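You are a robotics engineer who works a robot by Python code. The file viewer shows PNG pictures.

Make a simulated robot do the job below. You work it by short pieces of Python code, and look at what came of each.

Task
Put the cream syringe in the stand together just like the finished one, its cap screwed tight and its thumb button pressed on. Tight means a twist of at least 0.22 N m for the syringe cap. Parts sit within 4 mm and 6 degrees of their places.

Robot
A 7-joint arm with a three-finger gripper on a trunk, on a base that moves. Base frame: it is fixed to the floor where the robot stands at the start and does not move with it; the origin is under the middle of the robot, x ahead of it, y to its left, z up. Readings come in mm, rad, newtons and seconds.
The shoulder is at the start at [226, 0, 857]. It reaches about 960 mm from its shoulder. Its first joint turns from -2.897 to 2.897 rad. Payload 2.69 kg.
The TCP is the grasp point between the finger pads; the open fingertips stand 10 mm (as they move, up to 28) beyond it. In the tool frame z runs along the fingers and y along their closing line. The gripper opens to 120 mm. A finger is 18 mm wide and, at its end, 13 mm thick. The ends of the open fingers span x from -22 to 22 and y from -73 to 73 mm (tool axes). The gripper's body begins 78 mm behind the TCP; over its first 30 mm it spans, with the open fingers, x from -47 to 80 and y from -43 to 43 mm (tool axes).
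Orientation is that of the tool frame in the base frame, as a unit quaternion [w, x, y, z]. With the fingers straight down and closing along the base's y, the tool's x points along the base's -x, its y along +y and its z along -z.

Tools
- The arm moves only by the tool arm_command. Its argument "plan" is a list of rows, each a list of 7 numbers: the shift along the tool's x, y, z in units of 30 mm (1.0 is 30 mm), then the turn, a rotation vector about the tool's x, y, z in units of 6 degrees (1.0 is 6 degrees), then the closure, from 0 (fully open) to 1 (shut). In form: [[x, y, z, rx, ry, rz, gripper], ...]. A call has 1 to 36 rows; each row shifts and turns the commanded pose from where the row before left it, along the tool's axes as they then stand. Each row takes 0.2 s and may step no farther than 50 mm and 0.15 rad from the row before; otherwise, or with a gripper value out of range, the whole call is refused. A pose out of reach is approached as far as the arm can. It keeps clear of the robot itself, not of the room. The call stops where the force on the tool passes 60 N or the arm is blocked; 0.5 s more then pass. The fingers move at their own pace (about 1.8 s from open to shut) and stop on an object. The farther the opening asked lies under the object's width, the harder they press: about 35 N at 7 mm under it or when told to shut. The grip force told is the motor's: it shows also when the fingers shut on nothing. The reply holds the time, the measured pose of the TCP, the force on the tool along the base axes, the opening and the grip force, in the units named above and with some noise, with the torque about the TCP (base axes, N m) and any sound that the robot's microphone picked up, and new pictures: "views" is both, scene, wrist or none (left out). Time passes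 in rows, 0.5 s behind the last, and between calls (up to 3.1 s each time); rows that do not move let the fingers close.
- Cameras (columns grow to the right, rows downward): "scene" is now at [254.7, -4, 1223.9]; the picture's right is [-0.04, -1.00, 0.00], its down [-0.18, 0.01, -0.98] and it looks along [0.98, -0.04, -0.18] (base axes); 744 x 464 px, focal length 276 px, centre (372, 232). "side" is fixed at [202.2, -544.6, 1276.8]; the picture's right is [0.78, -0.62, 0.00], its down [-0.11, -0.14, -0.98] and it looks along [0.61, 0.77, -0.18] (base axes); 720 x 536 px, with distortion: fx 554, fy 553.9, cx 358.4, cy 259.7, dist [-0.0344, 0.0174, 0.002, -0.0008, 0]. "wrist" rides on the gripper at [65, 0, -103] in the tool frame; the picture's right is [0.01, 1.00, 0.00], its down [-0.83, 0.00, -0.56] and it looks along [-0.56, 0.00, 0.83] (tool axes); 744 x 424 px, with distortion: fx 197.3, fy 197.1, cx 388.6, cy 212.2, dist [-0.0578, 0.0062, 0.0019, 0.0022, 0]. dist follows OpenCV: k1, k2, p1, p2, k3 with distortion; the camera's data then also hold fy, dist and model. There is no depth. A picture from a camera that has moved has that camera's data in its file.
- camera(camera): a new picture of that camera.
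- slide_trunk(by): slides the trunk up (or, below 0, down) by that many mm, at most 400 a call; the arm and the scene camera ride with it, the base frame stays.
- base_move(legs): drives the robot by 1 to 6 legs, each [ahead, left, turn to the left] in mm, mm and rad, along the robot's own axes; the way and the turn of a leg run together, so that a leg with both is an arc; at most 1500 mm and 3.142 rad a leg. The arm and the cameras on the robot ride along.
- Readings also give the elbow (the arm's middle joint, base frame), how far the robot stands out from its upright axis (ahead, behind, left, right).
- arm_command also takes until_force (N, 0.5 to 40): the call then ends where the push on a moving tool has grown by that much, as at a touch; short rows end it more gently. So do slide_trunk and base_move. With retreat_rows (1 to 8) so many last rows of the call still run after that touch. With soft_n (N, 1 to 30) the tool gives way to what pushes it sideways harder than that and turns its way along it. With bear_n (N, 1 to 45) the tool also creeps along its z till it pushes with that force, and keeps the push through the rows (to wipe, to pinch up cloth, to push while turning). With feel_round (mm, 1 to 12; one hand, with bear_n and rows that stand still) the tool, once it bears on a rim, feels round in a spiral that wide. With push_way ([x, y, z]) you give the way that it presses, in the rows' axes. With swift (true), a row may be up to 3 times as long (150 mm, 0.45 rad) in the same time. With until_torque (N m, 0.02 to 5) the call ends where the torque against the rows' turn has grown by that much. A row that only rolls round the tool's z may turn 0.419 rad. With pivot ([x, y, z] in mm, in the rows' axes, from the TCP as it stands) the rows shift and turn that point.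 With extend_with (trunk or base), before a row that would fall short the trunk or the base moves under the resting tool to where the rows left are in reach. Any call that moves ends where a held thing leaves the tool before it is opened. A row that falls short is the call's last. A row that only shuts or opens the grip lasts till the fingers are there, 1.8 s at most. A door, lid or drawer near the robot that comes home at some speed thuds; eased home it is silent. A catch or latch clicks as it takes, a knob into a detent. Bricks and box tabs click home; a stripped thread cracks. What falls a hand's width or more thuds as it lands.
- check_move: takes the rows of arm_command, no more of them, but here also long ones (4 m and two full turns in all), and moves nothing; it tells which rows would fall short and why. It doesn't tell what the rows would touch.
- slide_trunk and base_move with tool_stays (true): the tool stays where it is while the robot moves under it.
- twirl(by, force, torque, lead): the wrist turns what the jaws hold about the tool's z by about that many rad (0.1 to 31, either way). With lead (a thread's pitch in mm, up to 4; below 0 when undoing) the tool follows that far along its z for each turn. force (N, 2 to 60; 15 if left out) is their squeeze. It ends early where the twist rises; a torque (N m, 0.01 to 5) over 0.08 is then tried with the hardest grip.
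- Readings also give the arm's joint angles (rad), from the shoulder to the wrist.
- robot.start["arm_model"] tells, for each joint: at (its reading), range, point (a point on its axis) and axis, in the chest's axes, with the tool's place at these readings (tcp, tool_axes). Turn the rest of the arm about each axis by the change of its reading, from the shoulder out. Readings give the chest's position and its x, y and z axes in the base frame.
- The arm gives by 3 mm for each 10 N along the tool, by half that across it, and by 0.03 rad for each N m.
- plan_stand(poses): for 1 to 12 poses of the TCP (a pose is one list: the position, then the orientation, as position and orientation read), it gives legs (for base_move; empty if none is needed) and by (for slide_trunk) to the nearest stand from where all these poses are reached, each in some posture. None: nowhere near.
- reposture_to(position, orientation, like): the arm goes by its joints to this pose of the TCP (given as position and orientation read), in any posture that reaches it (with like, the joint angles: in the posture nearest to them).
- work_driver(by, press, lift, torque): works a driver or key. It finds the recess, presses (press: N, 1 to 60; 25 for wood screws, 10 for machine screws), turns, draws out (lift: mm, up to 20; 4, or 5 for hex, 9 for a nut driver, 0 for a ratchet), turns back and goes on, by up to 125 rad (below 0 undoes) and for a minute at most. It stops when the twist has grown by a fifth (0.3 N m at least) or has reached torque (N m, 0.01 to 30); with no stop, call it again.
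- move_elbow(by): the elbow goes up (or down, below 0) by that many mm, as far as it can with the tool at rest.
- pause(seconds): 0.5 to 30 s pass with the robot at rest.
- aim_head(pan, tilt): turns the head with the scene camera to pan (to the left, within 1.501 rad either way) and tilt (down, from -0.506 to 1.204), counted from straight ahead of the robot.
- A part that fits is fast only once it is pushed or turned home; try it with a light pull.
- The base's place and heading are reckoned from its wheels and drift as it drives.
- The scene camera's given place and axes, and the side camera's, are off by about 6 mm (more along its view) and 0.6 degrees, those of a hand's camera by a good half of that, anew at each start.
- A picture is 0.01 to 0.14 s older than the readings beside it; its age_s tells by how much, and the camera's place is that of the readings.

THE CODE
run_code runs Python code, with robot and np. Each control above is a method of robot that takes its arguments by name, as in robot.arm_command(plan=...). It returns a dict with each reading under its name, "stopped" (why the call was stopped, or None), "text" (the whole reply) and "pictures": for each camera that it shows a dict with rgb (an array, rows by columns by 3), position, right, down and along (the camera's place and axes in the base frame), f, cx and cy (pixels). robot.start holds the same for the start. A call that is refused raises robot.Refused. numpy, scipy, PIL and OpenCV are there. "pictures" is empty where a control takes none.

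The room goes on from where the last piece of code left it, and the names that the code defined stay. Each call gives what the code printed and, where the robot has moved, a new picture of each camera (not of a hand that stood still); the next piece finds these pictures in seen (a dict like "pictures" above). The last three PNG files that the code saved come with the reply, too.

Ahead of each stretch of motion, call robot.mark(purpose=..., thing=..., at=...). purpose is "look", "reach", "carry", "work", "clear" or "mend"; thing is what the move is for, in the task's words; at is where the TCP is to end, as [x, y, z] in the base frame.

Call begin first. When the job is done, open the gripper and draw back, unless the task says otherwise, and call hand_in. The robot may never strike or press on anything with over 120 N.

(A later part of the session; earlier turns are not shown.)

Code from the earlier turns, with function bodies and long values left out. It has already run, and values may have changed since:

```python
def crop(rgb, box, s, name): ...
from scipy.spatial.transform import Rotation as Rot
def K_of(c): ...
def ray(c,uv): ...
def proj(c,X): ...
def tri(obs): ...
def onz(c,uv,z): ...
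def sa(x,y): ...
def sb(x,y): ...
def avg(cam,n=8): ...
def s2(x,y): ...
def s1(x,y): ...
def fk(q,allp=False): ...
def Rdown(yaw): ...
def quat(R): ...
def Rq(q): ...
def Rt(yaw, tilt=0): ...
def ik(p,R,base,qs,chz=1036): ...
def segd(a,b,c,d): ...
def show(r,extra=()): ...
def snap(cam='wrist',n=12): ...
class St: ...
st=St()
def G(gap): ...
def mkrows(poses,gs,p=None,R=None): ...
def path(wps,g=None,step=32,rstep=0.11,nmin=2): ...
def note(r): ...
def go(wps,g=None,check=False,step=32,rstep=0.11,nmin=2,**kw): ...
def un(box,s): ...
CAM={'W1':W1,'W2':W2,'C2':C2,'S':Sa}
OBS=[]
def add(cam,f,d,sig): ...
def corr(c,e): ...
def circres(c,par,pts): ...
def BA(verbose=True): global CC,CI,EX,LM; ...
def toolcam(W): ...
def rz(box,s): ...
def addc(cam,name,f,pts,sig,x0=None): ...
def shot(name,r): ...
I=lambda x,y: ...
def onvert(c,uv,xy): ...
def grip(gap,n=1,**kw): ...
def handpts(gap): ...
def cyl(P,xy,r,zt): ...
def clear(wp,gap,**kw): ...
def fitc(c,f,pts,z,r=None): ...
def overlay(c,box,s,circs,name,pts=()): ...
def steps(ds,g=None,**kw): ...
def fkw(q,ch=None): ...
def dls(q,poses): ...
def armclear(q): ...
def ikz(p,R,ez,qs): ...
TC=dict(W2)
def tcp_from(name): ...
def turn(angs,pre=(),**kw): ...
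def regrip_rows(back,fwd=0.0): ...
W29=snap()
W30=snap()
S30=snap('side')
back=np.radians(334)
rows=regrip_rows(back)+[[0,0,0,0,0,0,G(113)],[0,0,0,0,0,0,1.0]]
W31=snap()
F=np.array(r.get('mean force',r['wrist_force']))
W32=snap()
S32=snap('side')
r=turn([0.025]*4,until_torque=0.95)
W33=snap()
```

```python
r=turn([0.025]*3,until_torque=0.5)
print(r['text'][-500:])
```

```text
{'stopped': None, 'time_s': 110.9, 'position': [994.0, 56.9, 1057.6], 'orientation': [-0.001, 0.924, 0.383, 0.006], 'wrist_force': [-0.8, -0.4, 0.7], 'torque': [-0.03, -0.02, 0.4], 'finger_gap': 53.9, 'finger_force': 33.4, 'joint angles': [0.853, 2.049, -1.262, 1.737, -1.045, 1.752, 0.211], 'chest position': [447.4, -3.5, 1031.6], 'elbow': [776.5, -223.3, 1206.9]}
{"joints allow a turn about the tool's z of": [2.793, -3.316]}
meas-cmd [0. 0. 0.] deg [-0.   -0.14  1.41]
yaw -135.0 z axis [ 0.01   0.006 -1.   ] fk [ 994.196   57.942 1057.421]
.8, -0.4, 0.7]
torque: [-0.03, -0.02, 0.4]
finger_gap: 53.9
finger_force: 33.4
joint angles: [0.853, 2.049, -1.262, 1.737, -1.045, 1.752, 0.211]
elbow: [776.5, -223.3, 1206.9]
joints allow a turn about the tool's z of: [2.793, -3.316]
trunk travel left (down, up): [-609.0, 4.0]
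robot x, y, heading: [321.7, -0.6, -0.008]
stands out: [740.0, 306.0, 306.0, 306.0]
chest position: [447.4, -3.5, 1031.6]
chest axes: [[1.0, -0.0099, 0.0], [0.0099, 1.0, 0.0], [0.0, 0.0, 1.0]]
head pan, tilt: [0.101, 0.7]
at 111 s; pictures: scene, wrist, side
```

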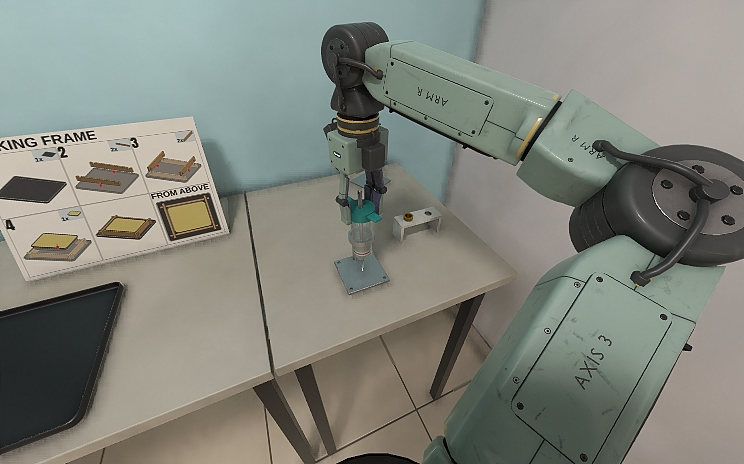

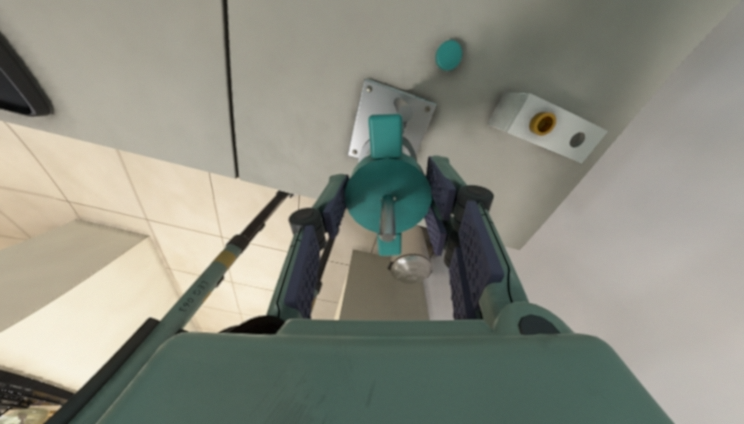

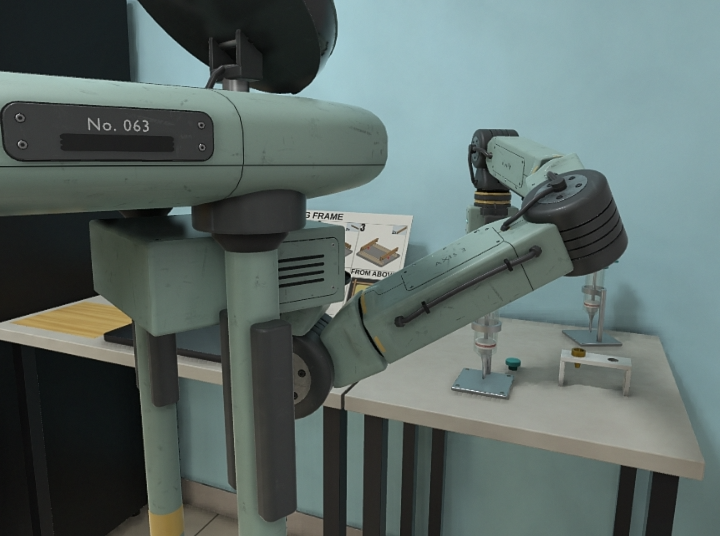

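```python
OB={'cap':((993.7,56.3),28,1050),'rod':((994.2,57),4,1086),'post':((1035,79),8,986),'wing':((1022,86),12,1049)}
Rb_=Rt(-95);pb=np.array([1110,72.8,945.])
print(LM['button'])
wp=[(st.p+[2,2,34],st.R),(np.array([1040,78,1120.]),Rt(-124)),(np.array([1105,76,1075.]),Rt(-100)),(np.array([1110,73,1010.]),Rb_),(pb,Rb_)]
clear(wp,68,step=26);clear(wp+[(pb-[0,0,52],Rb_)],46,step=26);go(wp+[(pb-[0,0,52],Rb_)],check=True,step=26)
qs=dls(st.q,path(wp+[(pb-[0,0,52],Rb_)])[0]);print([armclear(q)[0] for q in qs],qs[-1])
fb_=un((460,270),8)
for n,uv in {'top':(427,722),'discbot':(425,745),'L':(366,725),'R':(486,732),'sL':(388,785),'sR':(456,790),'bot':(422,793)}.items(): print(n,onvert(CC['S'],fb_(*uv),LM['button'][:2]))
```

```text
[1110.104   72.76   879.011]
cap [5, 10, 22, 35, 44, 43, 37, 34, 37, 35, 31, 32, 32, 32, 32, 32]
rod [29, 29, 29, 25, 31, 35, 42, 48, 51, 53, 55, 55, 55, 55, 55, 55]
post [62, 76, 88, 100, 110, 105, 96, 81, 66, 48, 27, 19, 16, 11, 11, 11]
wing [27, 29, 34, 40, 45, 42, 33, 22, 22, 26, 20, 20, 20, 20, 20, 20]
cap [-5, 8, 21, 35, 43, 43, 40, 42, 46, 43, 42, 42, 36, 36, 36, 36, 36, 36]
rod [18, 18, 18, 16, 28, 35, 47, 56, 61, 64, 62, 60, 60, 60, 60, 60, 60, 60]
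post [60, 74, 86, 99, 108, 105, 96, 82, 69, 51, 33, 30, 22, 22, 22, 20, 17, 17]
wing [18, 20, 27, 37, 44, 42, 33, 29, 33, 33, 31, 31, 28, 27, 27, 27, 27, 27]
18 every row is in reach
[217, 231, 239, 242, 237, 227, 214, 200, 186, 165, 145, 126, 110, 98, 89, 83] [ 0.613  1.746 -1.511  1.495 -1.4    1.643 -0.6  ]
top [1110.078   72.8    879.812]
discbot [1110.021   72.883  873.712]
L [1101.623   84.857  877.343]
R [1118.006   60.827  878.947]
sL [1105.291   79.71   862.098]
sR [1114.61    66.039  862.8  ]
bot [1110.063   72.821  860.974]
at 111 s; pictures: scene, wrist, side
```

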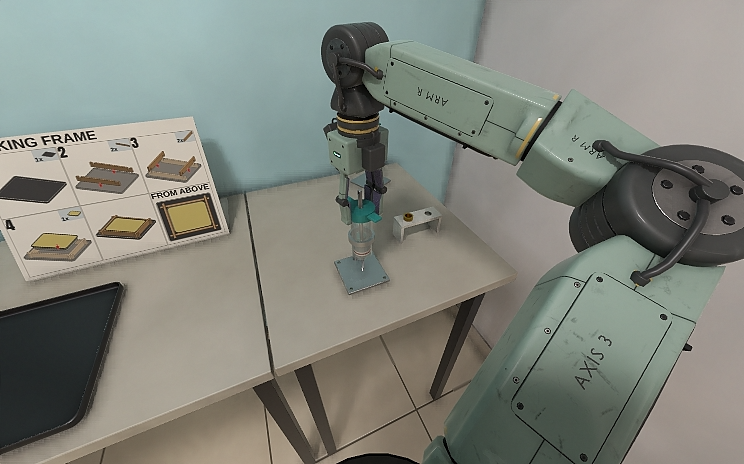

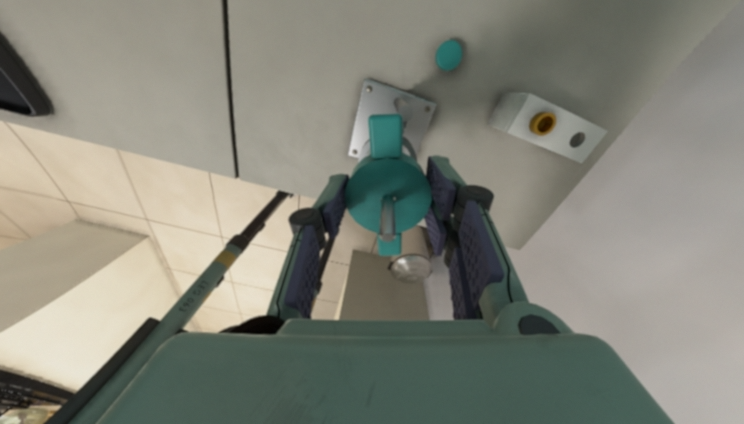

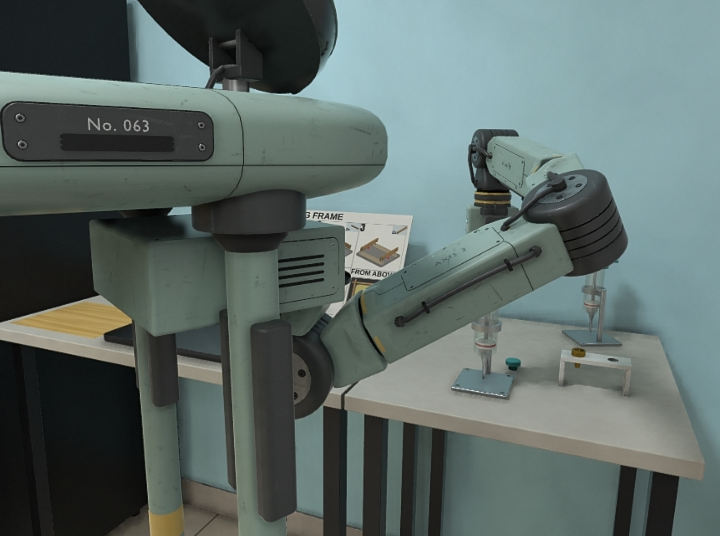

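```python
robot.mark(purpose='clear',thing='syringe cap',at=[996,59,1092])
r=grip(68)
W34=shot('W34',r)
crop(W34['rgb'],(310,30,480,270),5,'c.png')
robot.mark(purpose='reach',thing='thumb button',at=[1110,73,894])
poses,gs=path(wp,step=26);gs=[G(68) if i<4 else G(44) for i in range(len(poses))]
r=robot.arm_command(plan=mkrows(poses,gs));st.p,st.R=poses[-1];st.g=gs[-1];note(r)
W35=shot('W35',r);C35=snap('scene');S35=snap('side')
crop(W35['rgb'],(200,60,480,260),5,'a.png')
crop(C35['rgb'],(300,110,430,300),7,'b.png')
print(fkw(st.q)[0],armclear(st.q))
```

```text
{'stopped': None, 'time_s': 111.7, 'position': [994.0, 56.9, 1057.6], 'orientation': [0.0, 0.927, 0.375, 0.005], 'wrist_force': [-0.7, -1.0, 0.6], 'torque': [0.04, 0.01, -0.02], 'finger_gap': 68.3, 'finger_force': 0.1, 'joint angles': [0.855, 2.053, -1.265, 1.737, -1.042, 1.751, 0.229], 'chest position': [447.4, -3.5, 1031.6], 'elbow': [775.7, -222.5, 1206.3]}
{'mean force': [-0.16, 0.08, -0.56], "joints allow a turn about the tool's z of": [2.793, -3.316]}
meas-cmd [0. 0. 0.] deg [-0.15 -0.07  0.43]
{'stopped': None, 'time_s': 115.4, 'position': [1107.6, 74.4, 945.2], 'orientation': [0.0, 0.734, 0.679, -0.001], 'wrist_force': [-0.1, 0.0, -0.1], 'torque': [0.02, 0.01, 0.03], 'finger_gap': 44.3, 'finger_force': 0.0, 'joint angles': [0.593, 1.775, -1.415, 1.447, -1.384, 1.747, -0.618], 'chest position': [447.4, -3.5, 1032.5], 'elbow': [856.7, -173.1, 1110.5]}
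{"joints allow a turn about the tool's z of": [3.665, -2.269]}
meas-cmd [-2.4  1.6  0.2] deg [-0.08  0.08  0.54]
[1109.261   74.341  945.24 ] (106, 130)
at 115 s; pictures: scene, wrist, side, c.png, a.png, b.png
```

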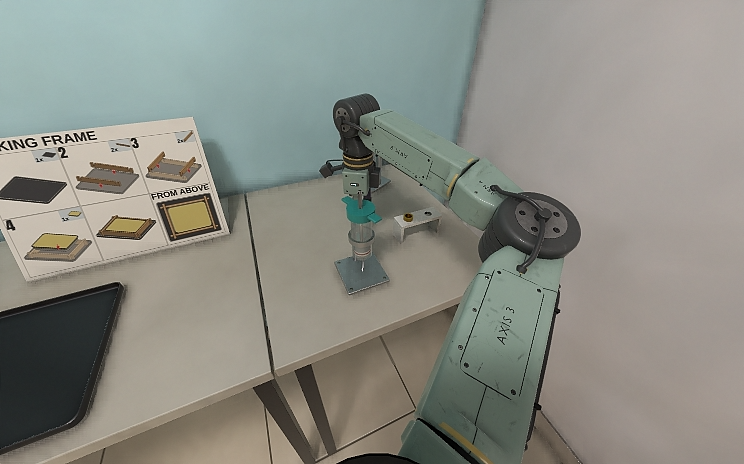

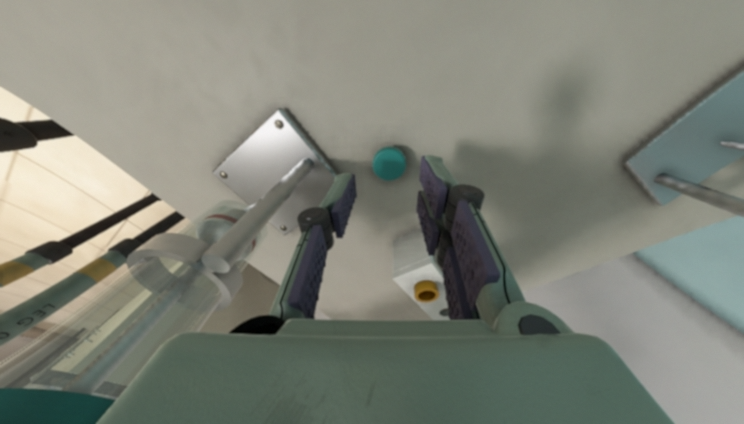

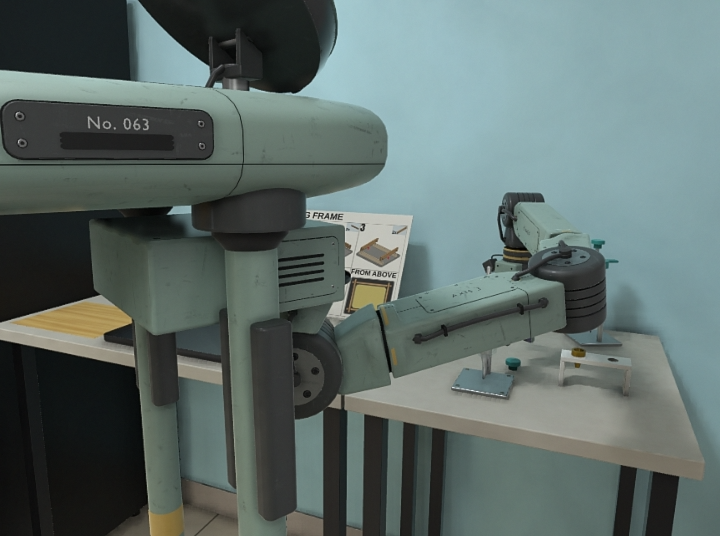

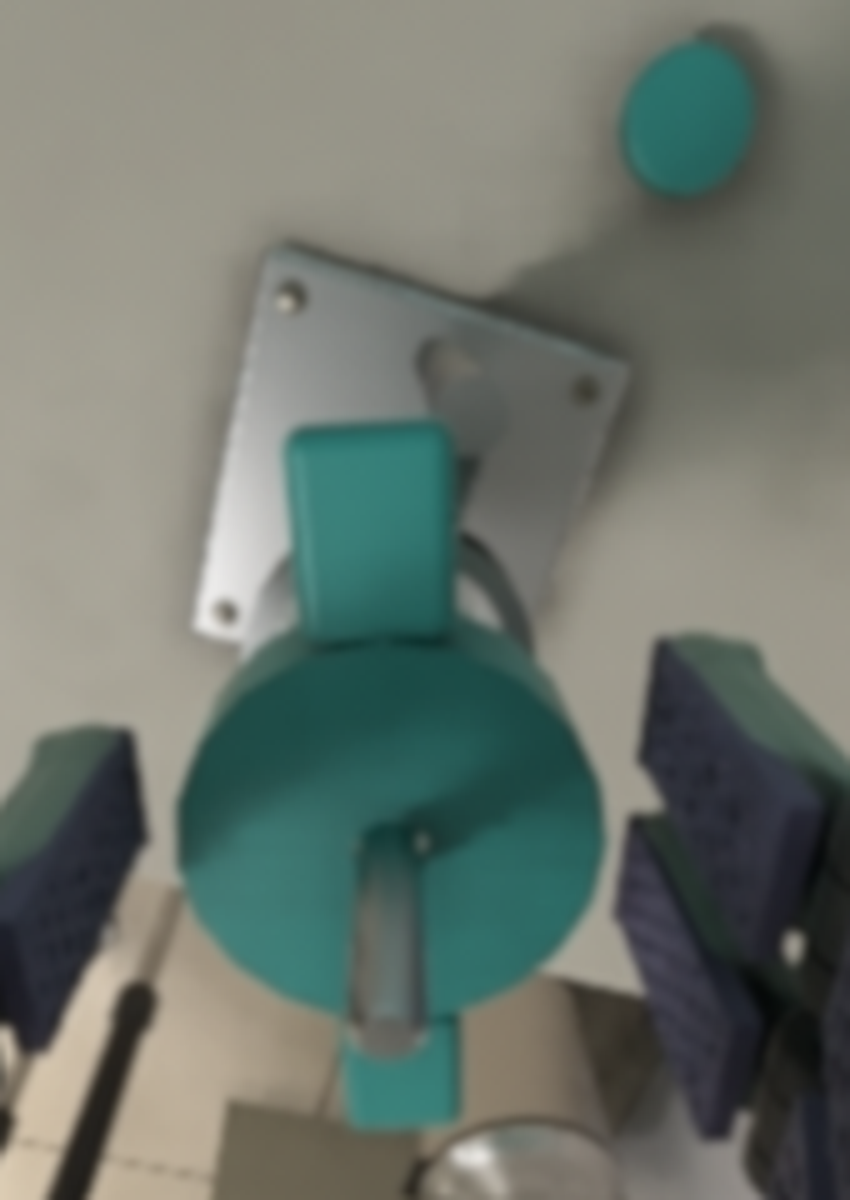

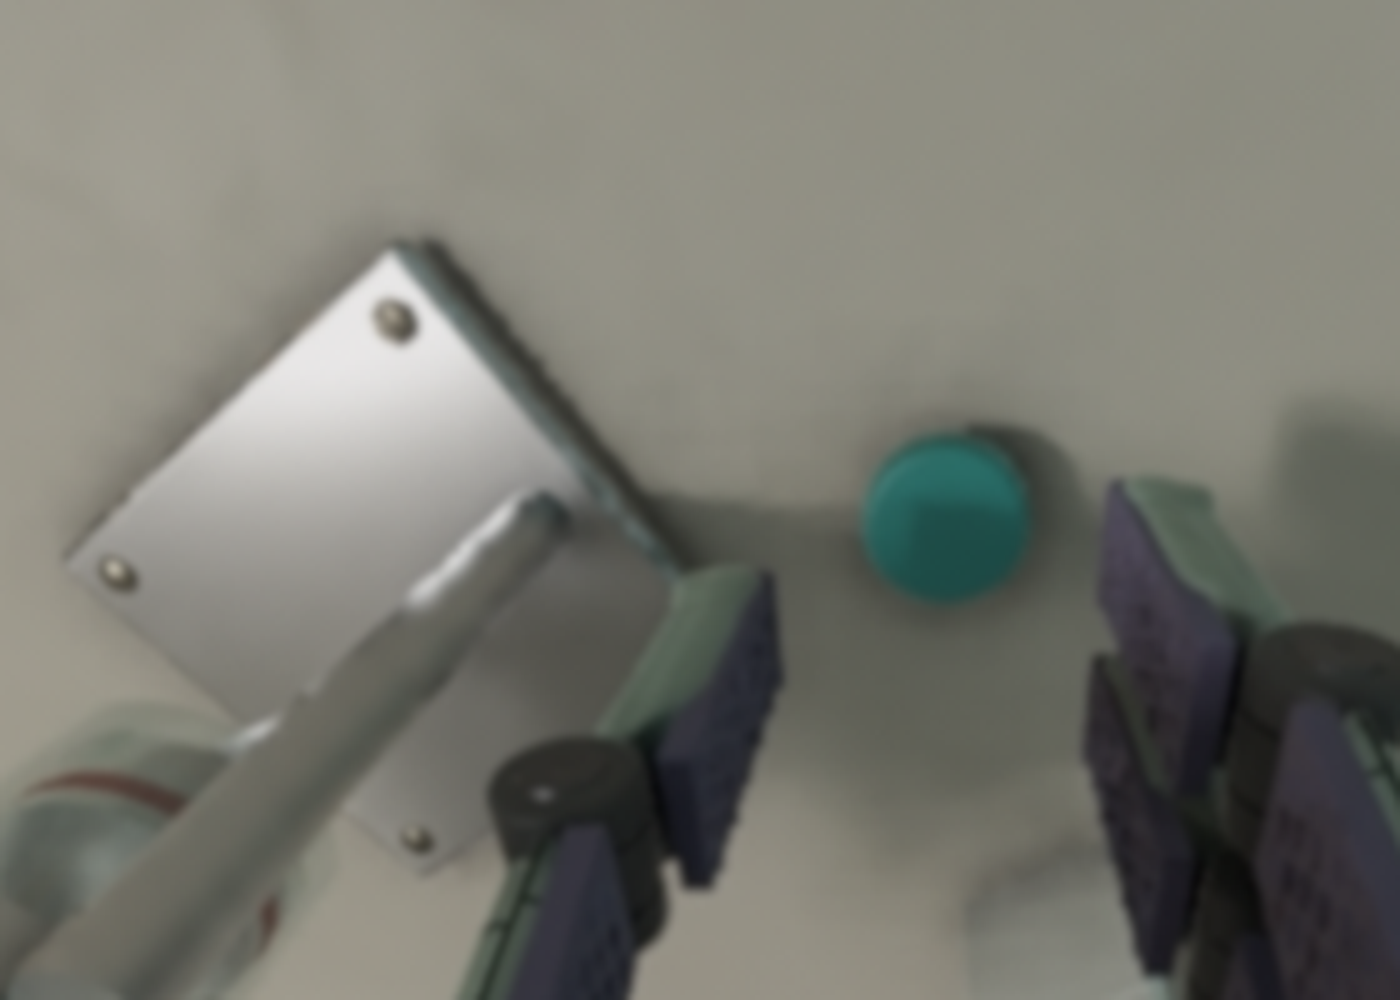

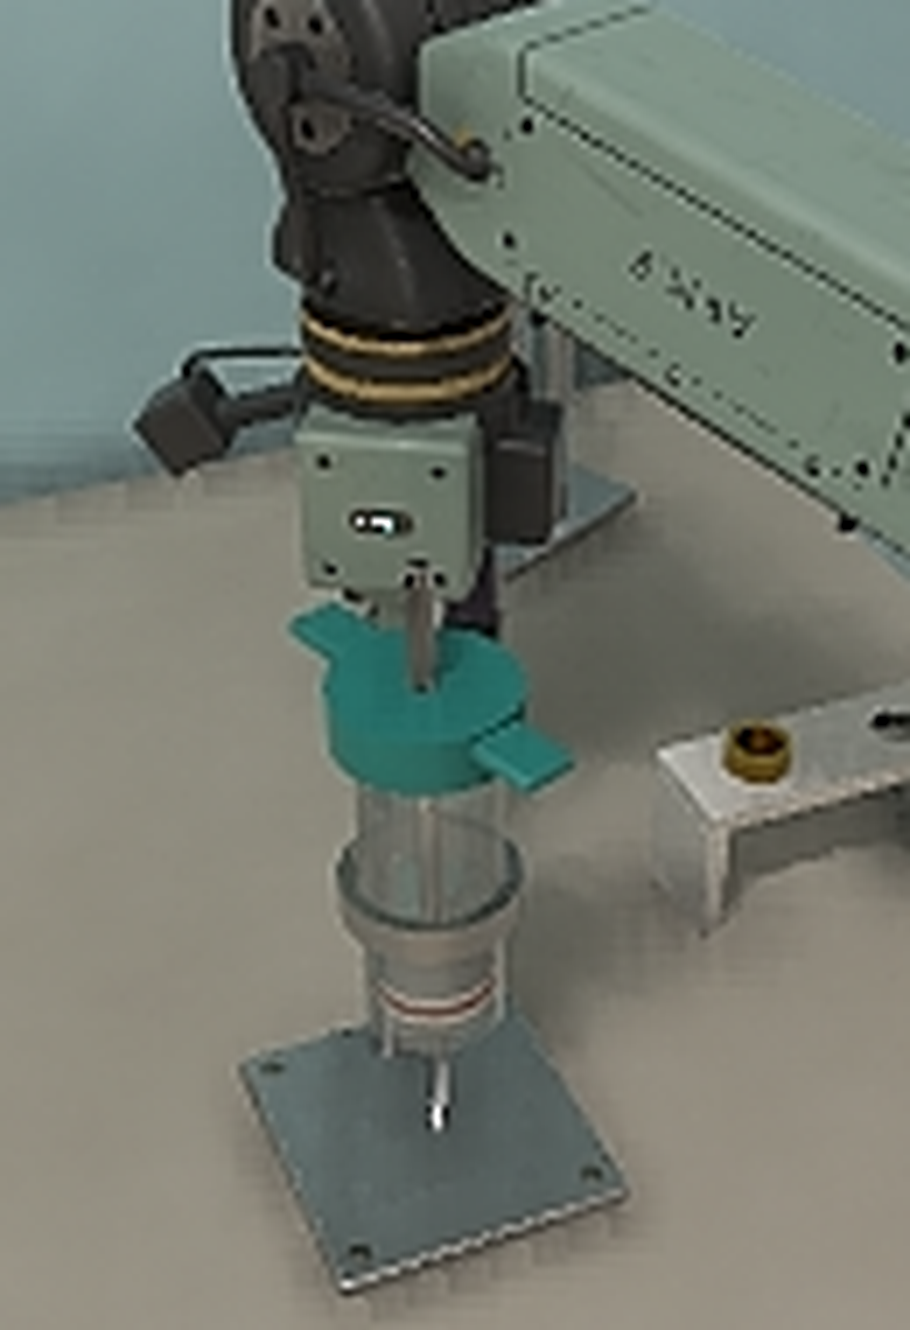

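```python
f34=un((310,30),5);f35=un((200,60),5)
add('W34',f34,{'s4':(290,298),'s3':(585,390),'s1':(225,611),'button':(690,120),'rod3':(389,1036)},0.4)
add('W35',f35,{'s4':(396,321),'s1':(118,573),'s2':(417,840),'button':(946,525)},0.4)
add('C20',un((300,110),7),{'rod3':(421,571)},0.5)
BA(False);TCc=corr(TC,EX['w']);p_,R_=tcp_from('W35');print(EX['w'],p_,LM['button'],LM['rod2'],LM['rod3'])
b=R_.T@(LM['button']-p_);print(b,onz(TCc,f35(946,525),b[2]))
print('rod top from W34',onz(CC['W34'],f34(389,1036),1085.3))
assert np.linalg.norm(b[:2])<4
r=go([(st.p+st.R@np.array([b[0]-0.2,b[1],b[2]-14.5]),st.R)],g=G(40),step=14)
W36=shot('W36',r);S36=snap('side')
crop(W36['rgb'],(320,130,460,270),7,'a.png')
crop(S36['rgb'],(460,310,560,400),9,'b.png')
print(fkw(st.q)[0],armclear(st.q))
```

```text
[ 0.799  0.051  2.696 -0.415  0.124  0.033] [1109.337   73.746  946.311] [1110.25    72.909  878.466] [ 994.943   57.437 1086.265] [ 994.145   55.956 1086.845]
[-0.73   1.068 67.844] [-0.651  0.901 67.844]
rod top from W34 [ 993.195   55.002 1085.3  ]
{'stopped': None, 'time_s': 116.7, 'position': [1109.5, 71.5, 891.0], 'orientation': [-0.001, 0.734, 0.679, -0.001], 'wrist_force': [-0.2, -0.2, -0.7], 'torque': [0.01, -0.02, 0.04], 'finger_gap': 39.3, 'finger_force': 0.0, 'joint angles': [0.611, 1.707, -1.477, 1.494, -1.442, 1.676, -0.607], 'chest position': [447.5, -3.5, 1032.4], 'elbow': [857.2, -185.3, 1085.4]}
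{"joints allow a turn about the tool's z of": [3.665, -2.269]}
meas-cmd [-1.5 -0.3 -0.7] deg [0.01 0.16 0.54]
[1110.704   71.206  890.776] (83, 93)
at 117 s; pictures: scene, wrist, side, a.png, b.png
```

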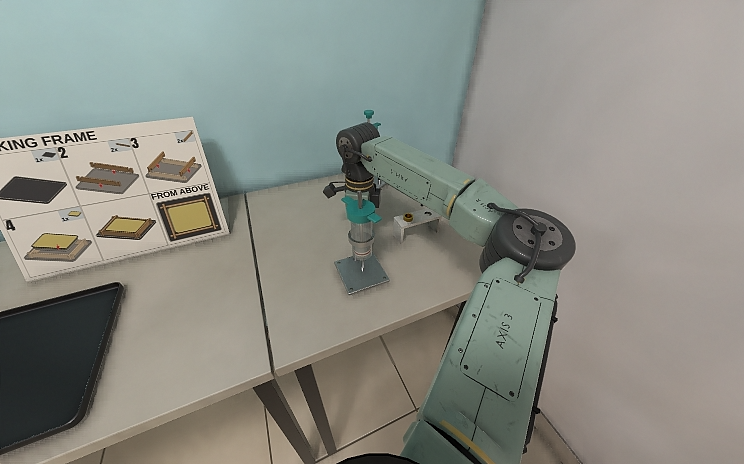

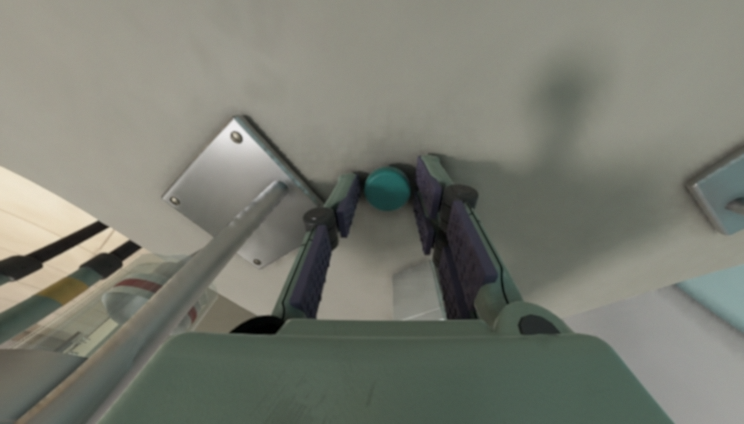

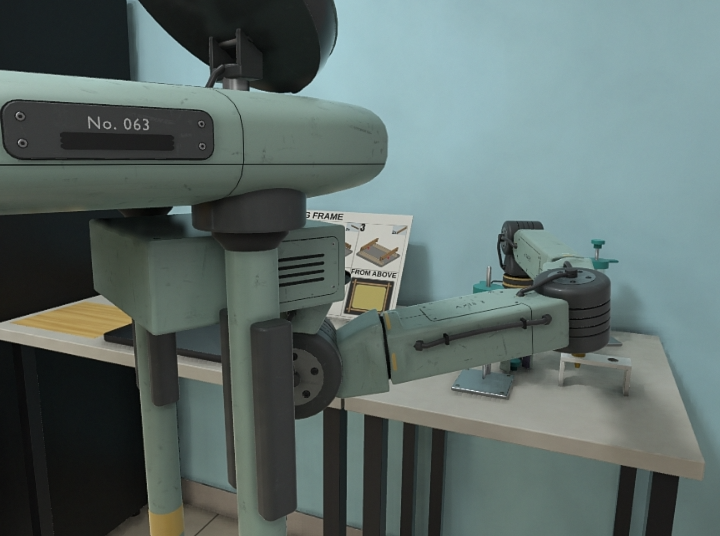

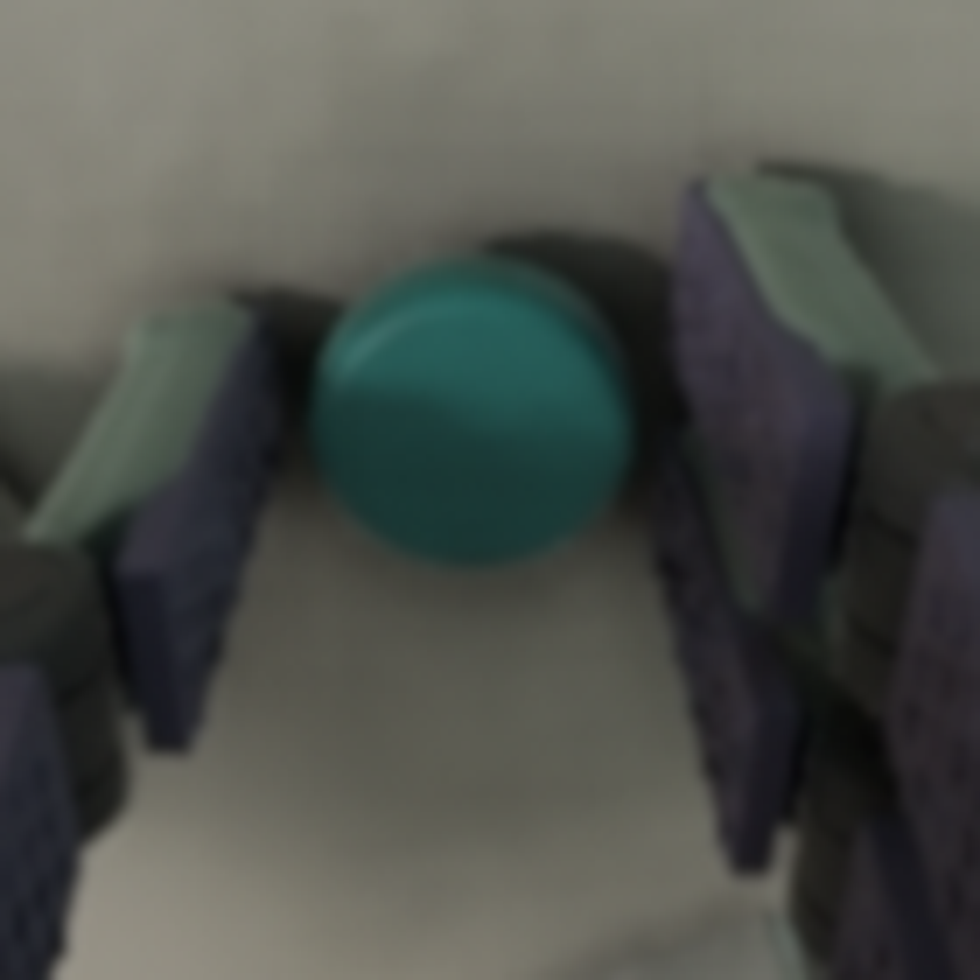

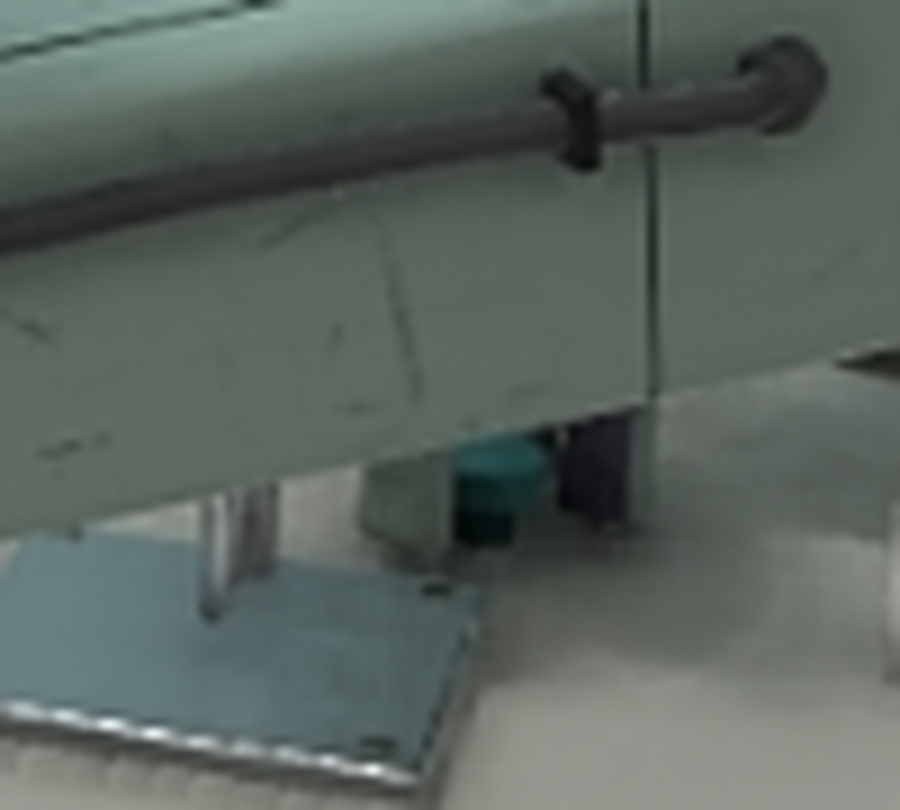

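```python
f36=un((320,130),7)
print(fitc(TCc,f36,[(312,425),(633,425),(472,570),(355,520),(590,520),(472,285)],13.5))
add('W36',I,{'s4':(236,136.5),'s1':(174.5,201),'s2':(257,261.5)},0.7)
d=st.R@np.array([1.5,0,-1.0])
rows=mkrows([(st.p+d,st.R)],[G(37)])+[[0,0,0,0,0,0,G(37)],[0,0,0,0,0,0,1.0]]
r=robot.arm_command(plan=rows);st.p=st.p+d;st.g=1.0;note(r)
W37=shot('W37',r);CAM.pop('W37')
crop(W37['rgb'],(320,130,460,270),7,'a.png')
crop(S36['rgb'],(460,250,530,310),14,'b.png')
print(fkw(st.q)[0])
```

```text
(array([ 1.1 , -0.39, 14.97]), np.float64(0.25))
{'stopped': None, 'time_s': 117.9, 'position': [1111.2, 74.3, 892.4], 'orientation': [0.0, 0.734, 0.679, -0.001], 'wrist_force': [0.3, 0.5, 0.7], 'torque': [-0.02, -0.04, 0.0], 'finger_gap': 29.0, 'finger_force': 33.4, 'joint angles': [0.604, 1.709, -1.475, 1.487, -1.44, 1.677, -0.606], 'chest position': [447.4, -3.5, 1032.5], 'elbow': [855.7, -181.0, 1085.1]}
{'mean force': [-0.04, 0.27, 0.14], "joints allow a turn about the tool's z of": [3.665, -2.269]}
meas-cmd [ 0.1  1.  -0.3] deg [-0.08  0.08  0.54]
[1111.683   73.962  892.776]
at 118 s; pictures: scene, wrist, side, a.png, b.png
```

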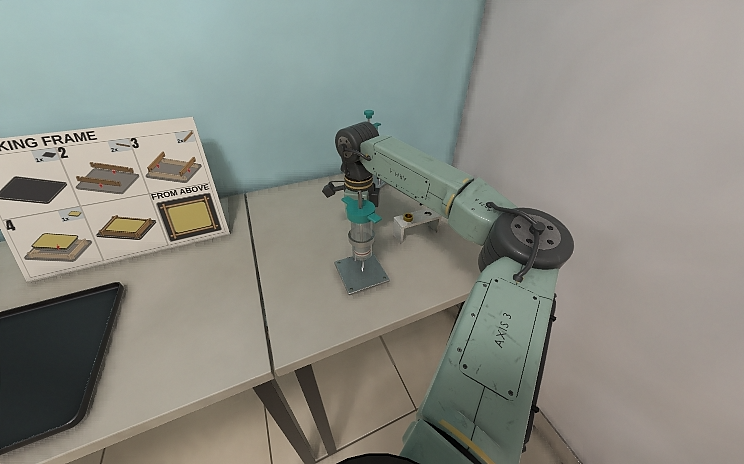

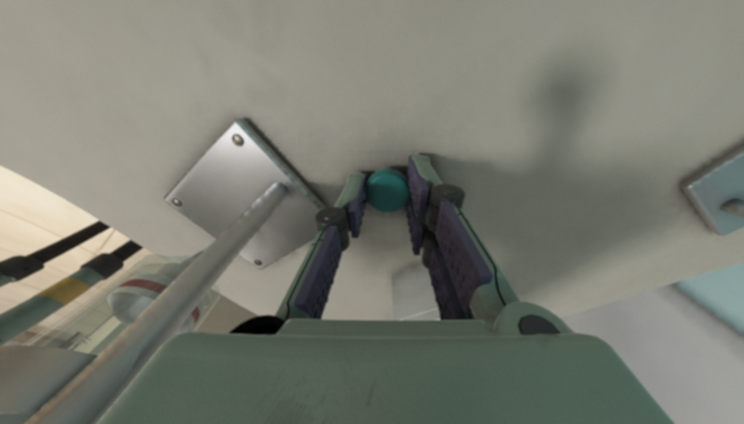

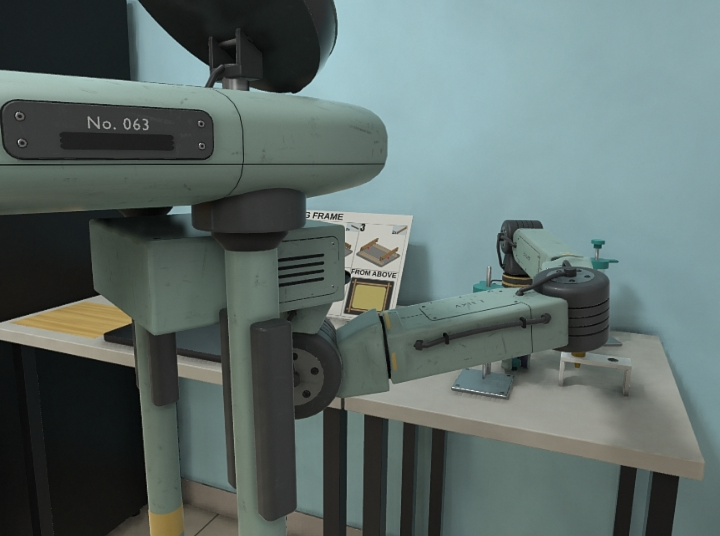

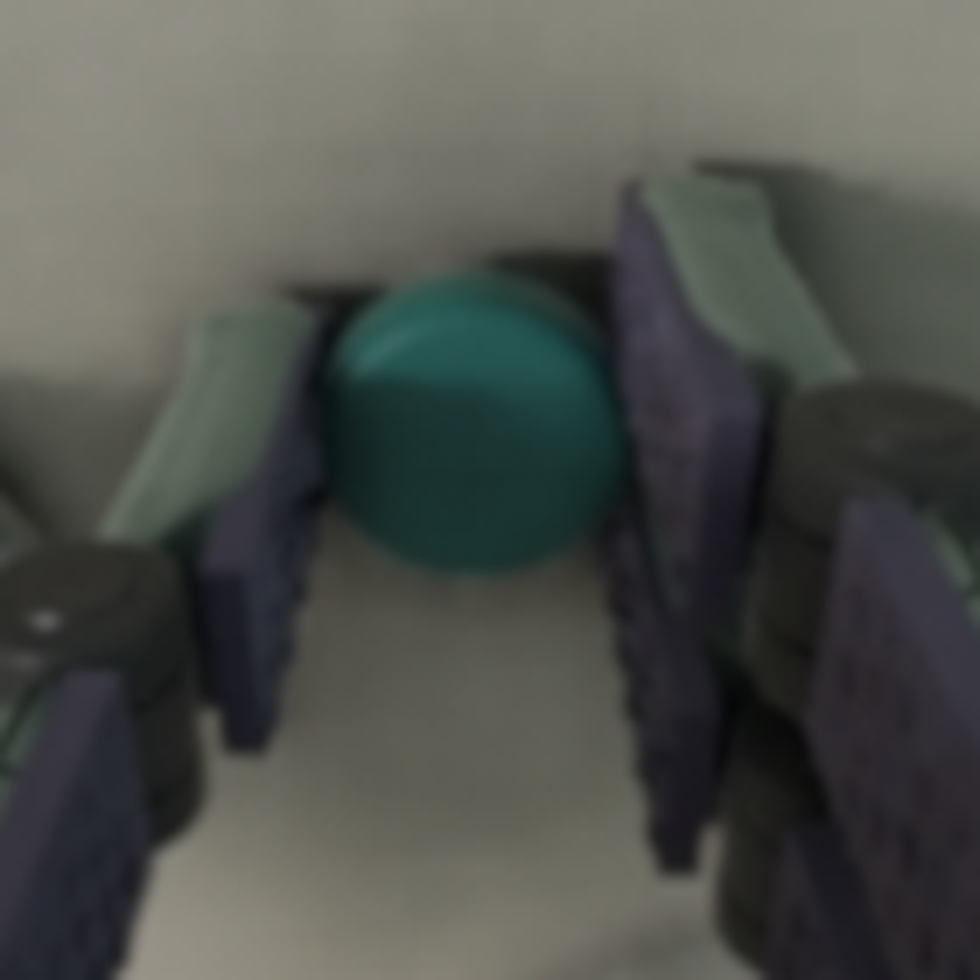

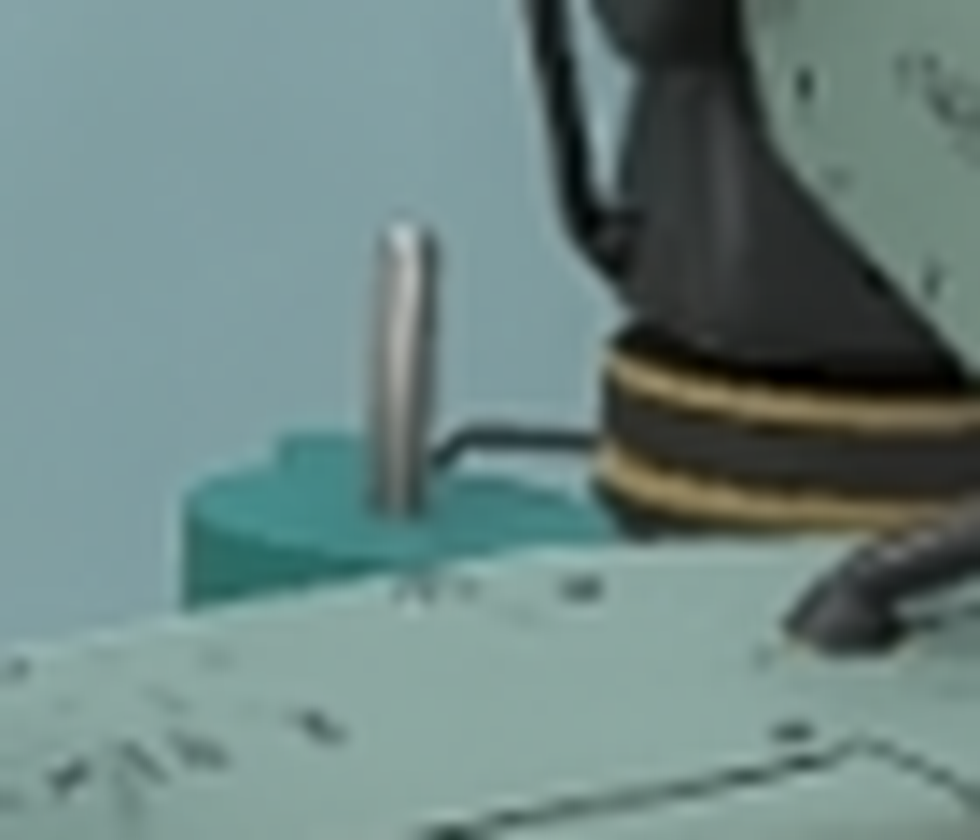

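```python
add('S',un((460,250),14),{'rod3':(407,232)},0.4)
robot.mark(purpose='carry',thing='thumb button onto the plunger rod',at=[994,56,1118])
p=st.p.copy()
wp=[(p+[0,0,70],st.R),(np.array([1100,70,1075.]),st.R),(np.array([1055,58,1132.]),st.R),(np.array([1001,47,1134.]),st.R)]
clear(wp,29,step=24)
r=go(wp,step=24)
W38=shot('W38',r);C38=snap('scene');S38=snap('side')
crop(W38['rgb'],(320,70,460,230),8,'a.png')
crop(C38['rgb'],(325,150,395,270),11,'b.png')
print(fkw(st.q)[0])
```

```text
cap [37, 37, 37, 37, 37, 41, 43, 40, 42, 47, 46, 51, 56, 56, 57, 57, 58]
rod [61, 61, 61, 61, 61, 60, 59, 63, 60, 56, 53, 45, 35, 25, 21, 21, 22]
post [18, 19, 25, 25, 25, 29, 37, 43, 58, 75, 94, 111, 119, 121, 121, 121, 122]
wing [28, 28, 28, 28, 28, 34, 32, 29, 34, 37, 39, 49, 57, 58, 59, 59, 59]
{'stopped': None, 'time_s': 121.7, 'position': [999.3, 46.8, 1134.7], 'orientation': [0.0, 0.734, 0.679, -0.001], 'wrist_force': [-0.6, -0.5, -0.7], 'torque': [0.01, 0.0, 0.02], 'finger_gap': 29.0, 'finger_force': 34.9, 'joint angles': [0.756, 2.019, -1.101, 1.534, -1.091, 2.007, -0.506], 'chest position': [447.4, -3.6, 1032.3], 'elbow': [798.0, -202.0, 1204.8]}
{"joints allow a turn about the tool's z of": [3.491, -2.443]}
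meas-cmd [-1.7 -0.2  0.7] deg [-0.08  0.08  0.54]
[1000.58    46.974 1134.619]
at 122 s; pictures: scene, wrist, side, a.png, b.png
```

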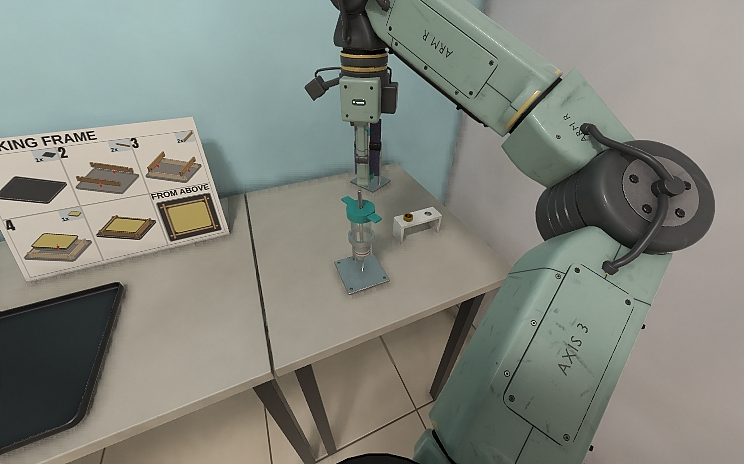

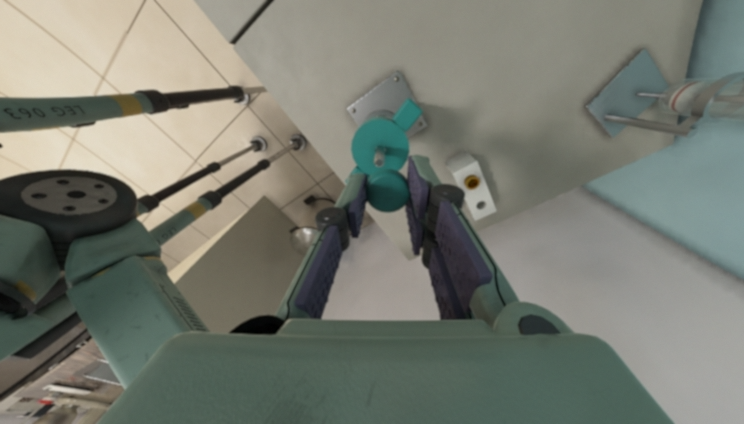

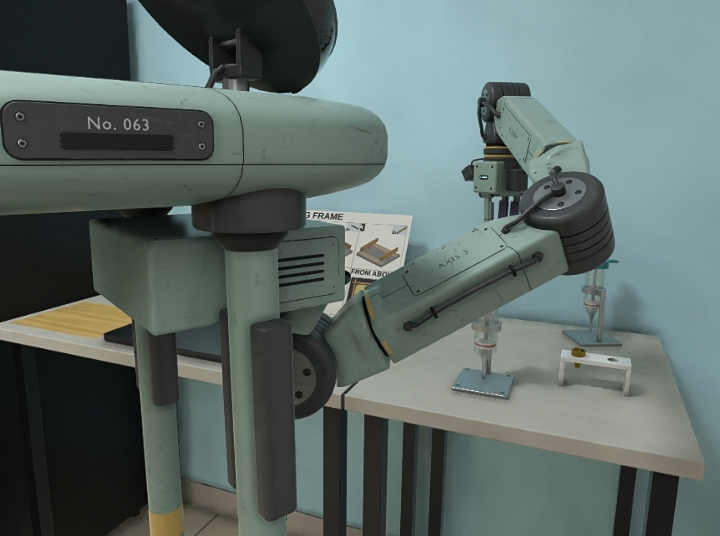

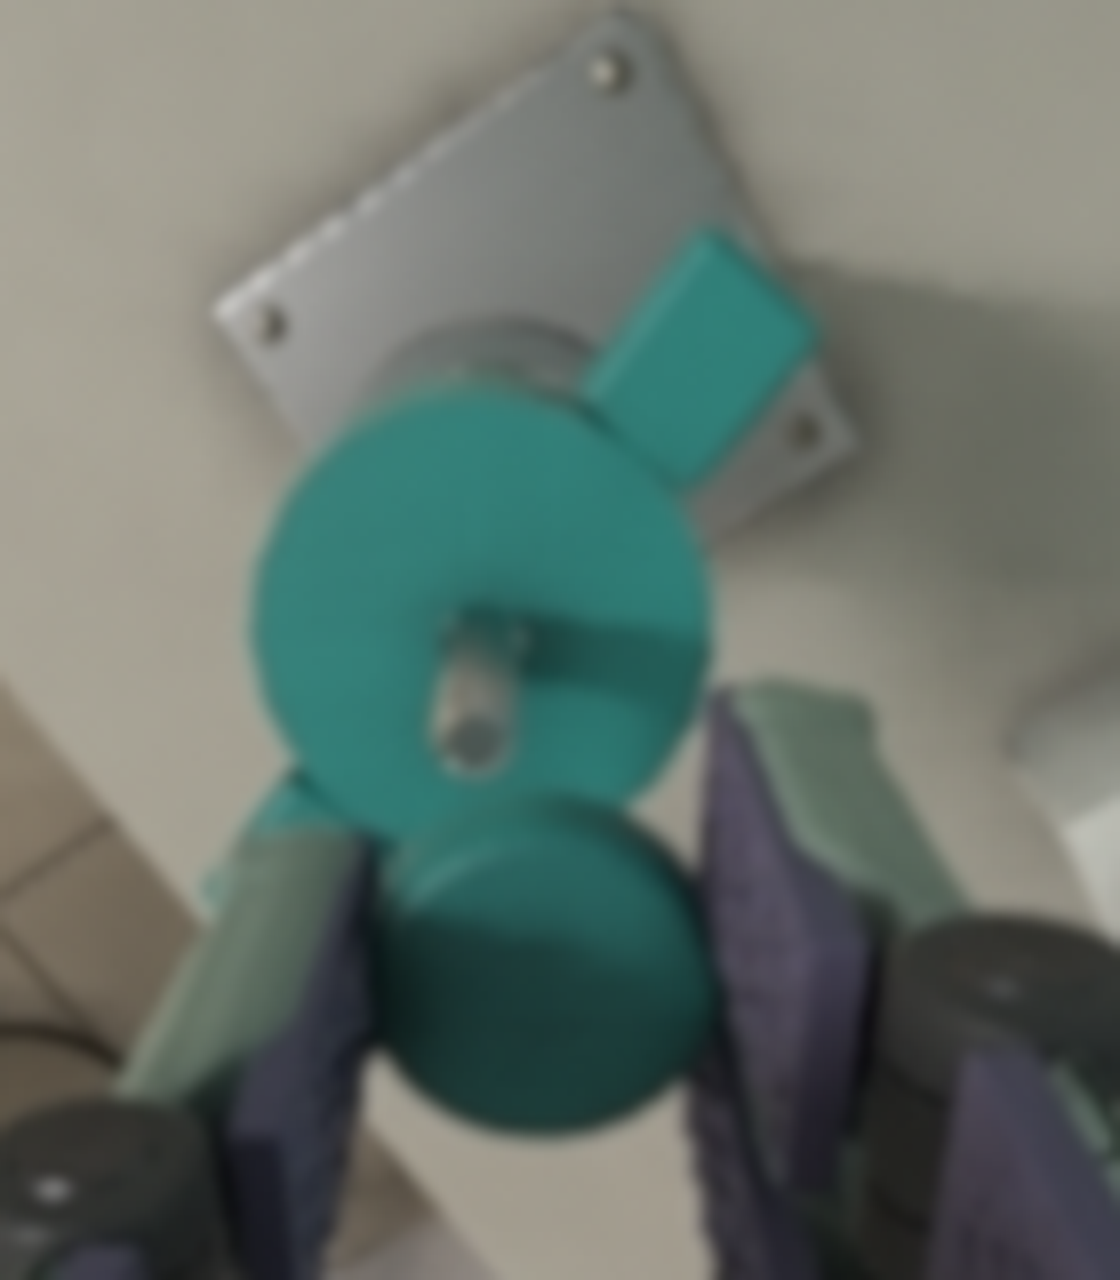

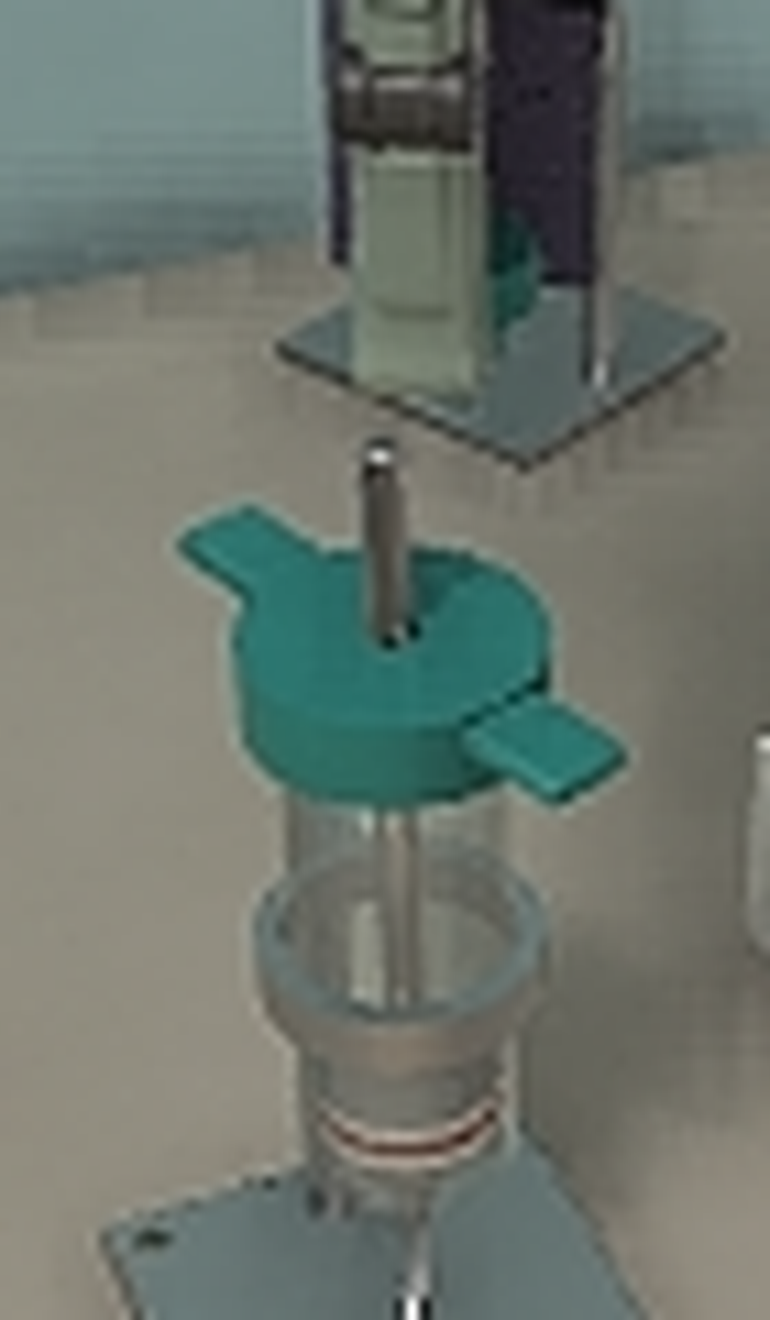

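```python
f38=un((320,70),8)
add('W38',f38,{'s4':(608,73),'s1':(268,325),'s3':(805,433),'rod3':(470,739)},0.35)
OBS[:]=[o for o in OBS if not(o[0]=='C20' and o[1]=='rod3')]
add('C20',un((325,150),11),{'rod3':(382,457)},0.4)
BA(False);TCc=corr(TC,EX['w']);p_,R_=tcp_from('W38');print(p_,LM['rod3'],R_.T@(LM['rod3']-p_))
for z in (48,49): print('rod',onz(TCc,f38(470,739),z))
print('cap',fitc(TCc,f38,[(252,620),(712,620),(480,393),(315,462),(320,785),(650,785)],85))
for z in (14,15): print('btn',fitc(TCc,f38,[(364,975),(723,975),(543,1138),(410,1085),(676,1085)],z,14.9))
print('btn near lower edge',onz(TCc,f38(543,789),20.5))
```

```text
[1001.179   47.656 1135.216] [ 994.392   56.871 1087.461] [ 8.659 -7.495 47.753]
rod [ 8.784 -7.522 48.   ]
rod [ 8.425 -7.571 49.   ]
cap (array([ 7.58, -7.67, 27.21]), np.float64(0.11))
btn (array([-0.4 , -0.25, 14.9 ]), np.float64(0.08))
btn (array([-1.09, -0.25, 14.9 ]), np.float64(0.11))
btn near lower edge [14.472 -0.33  20.5  ]
at 122 s; pictures: none, as the robot has not moved
```

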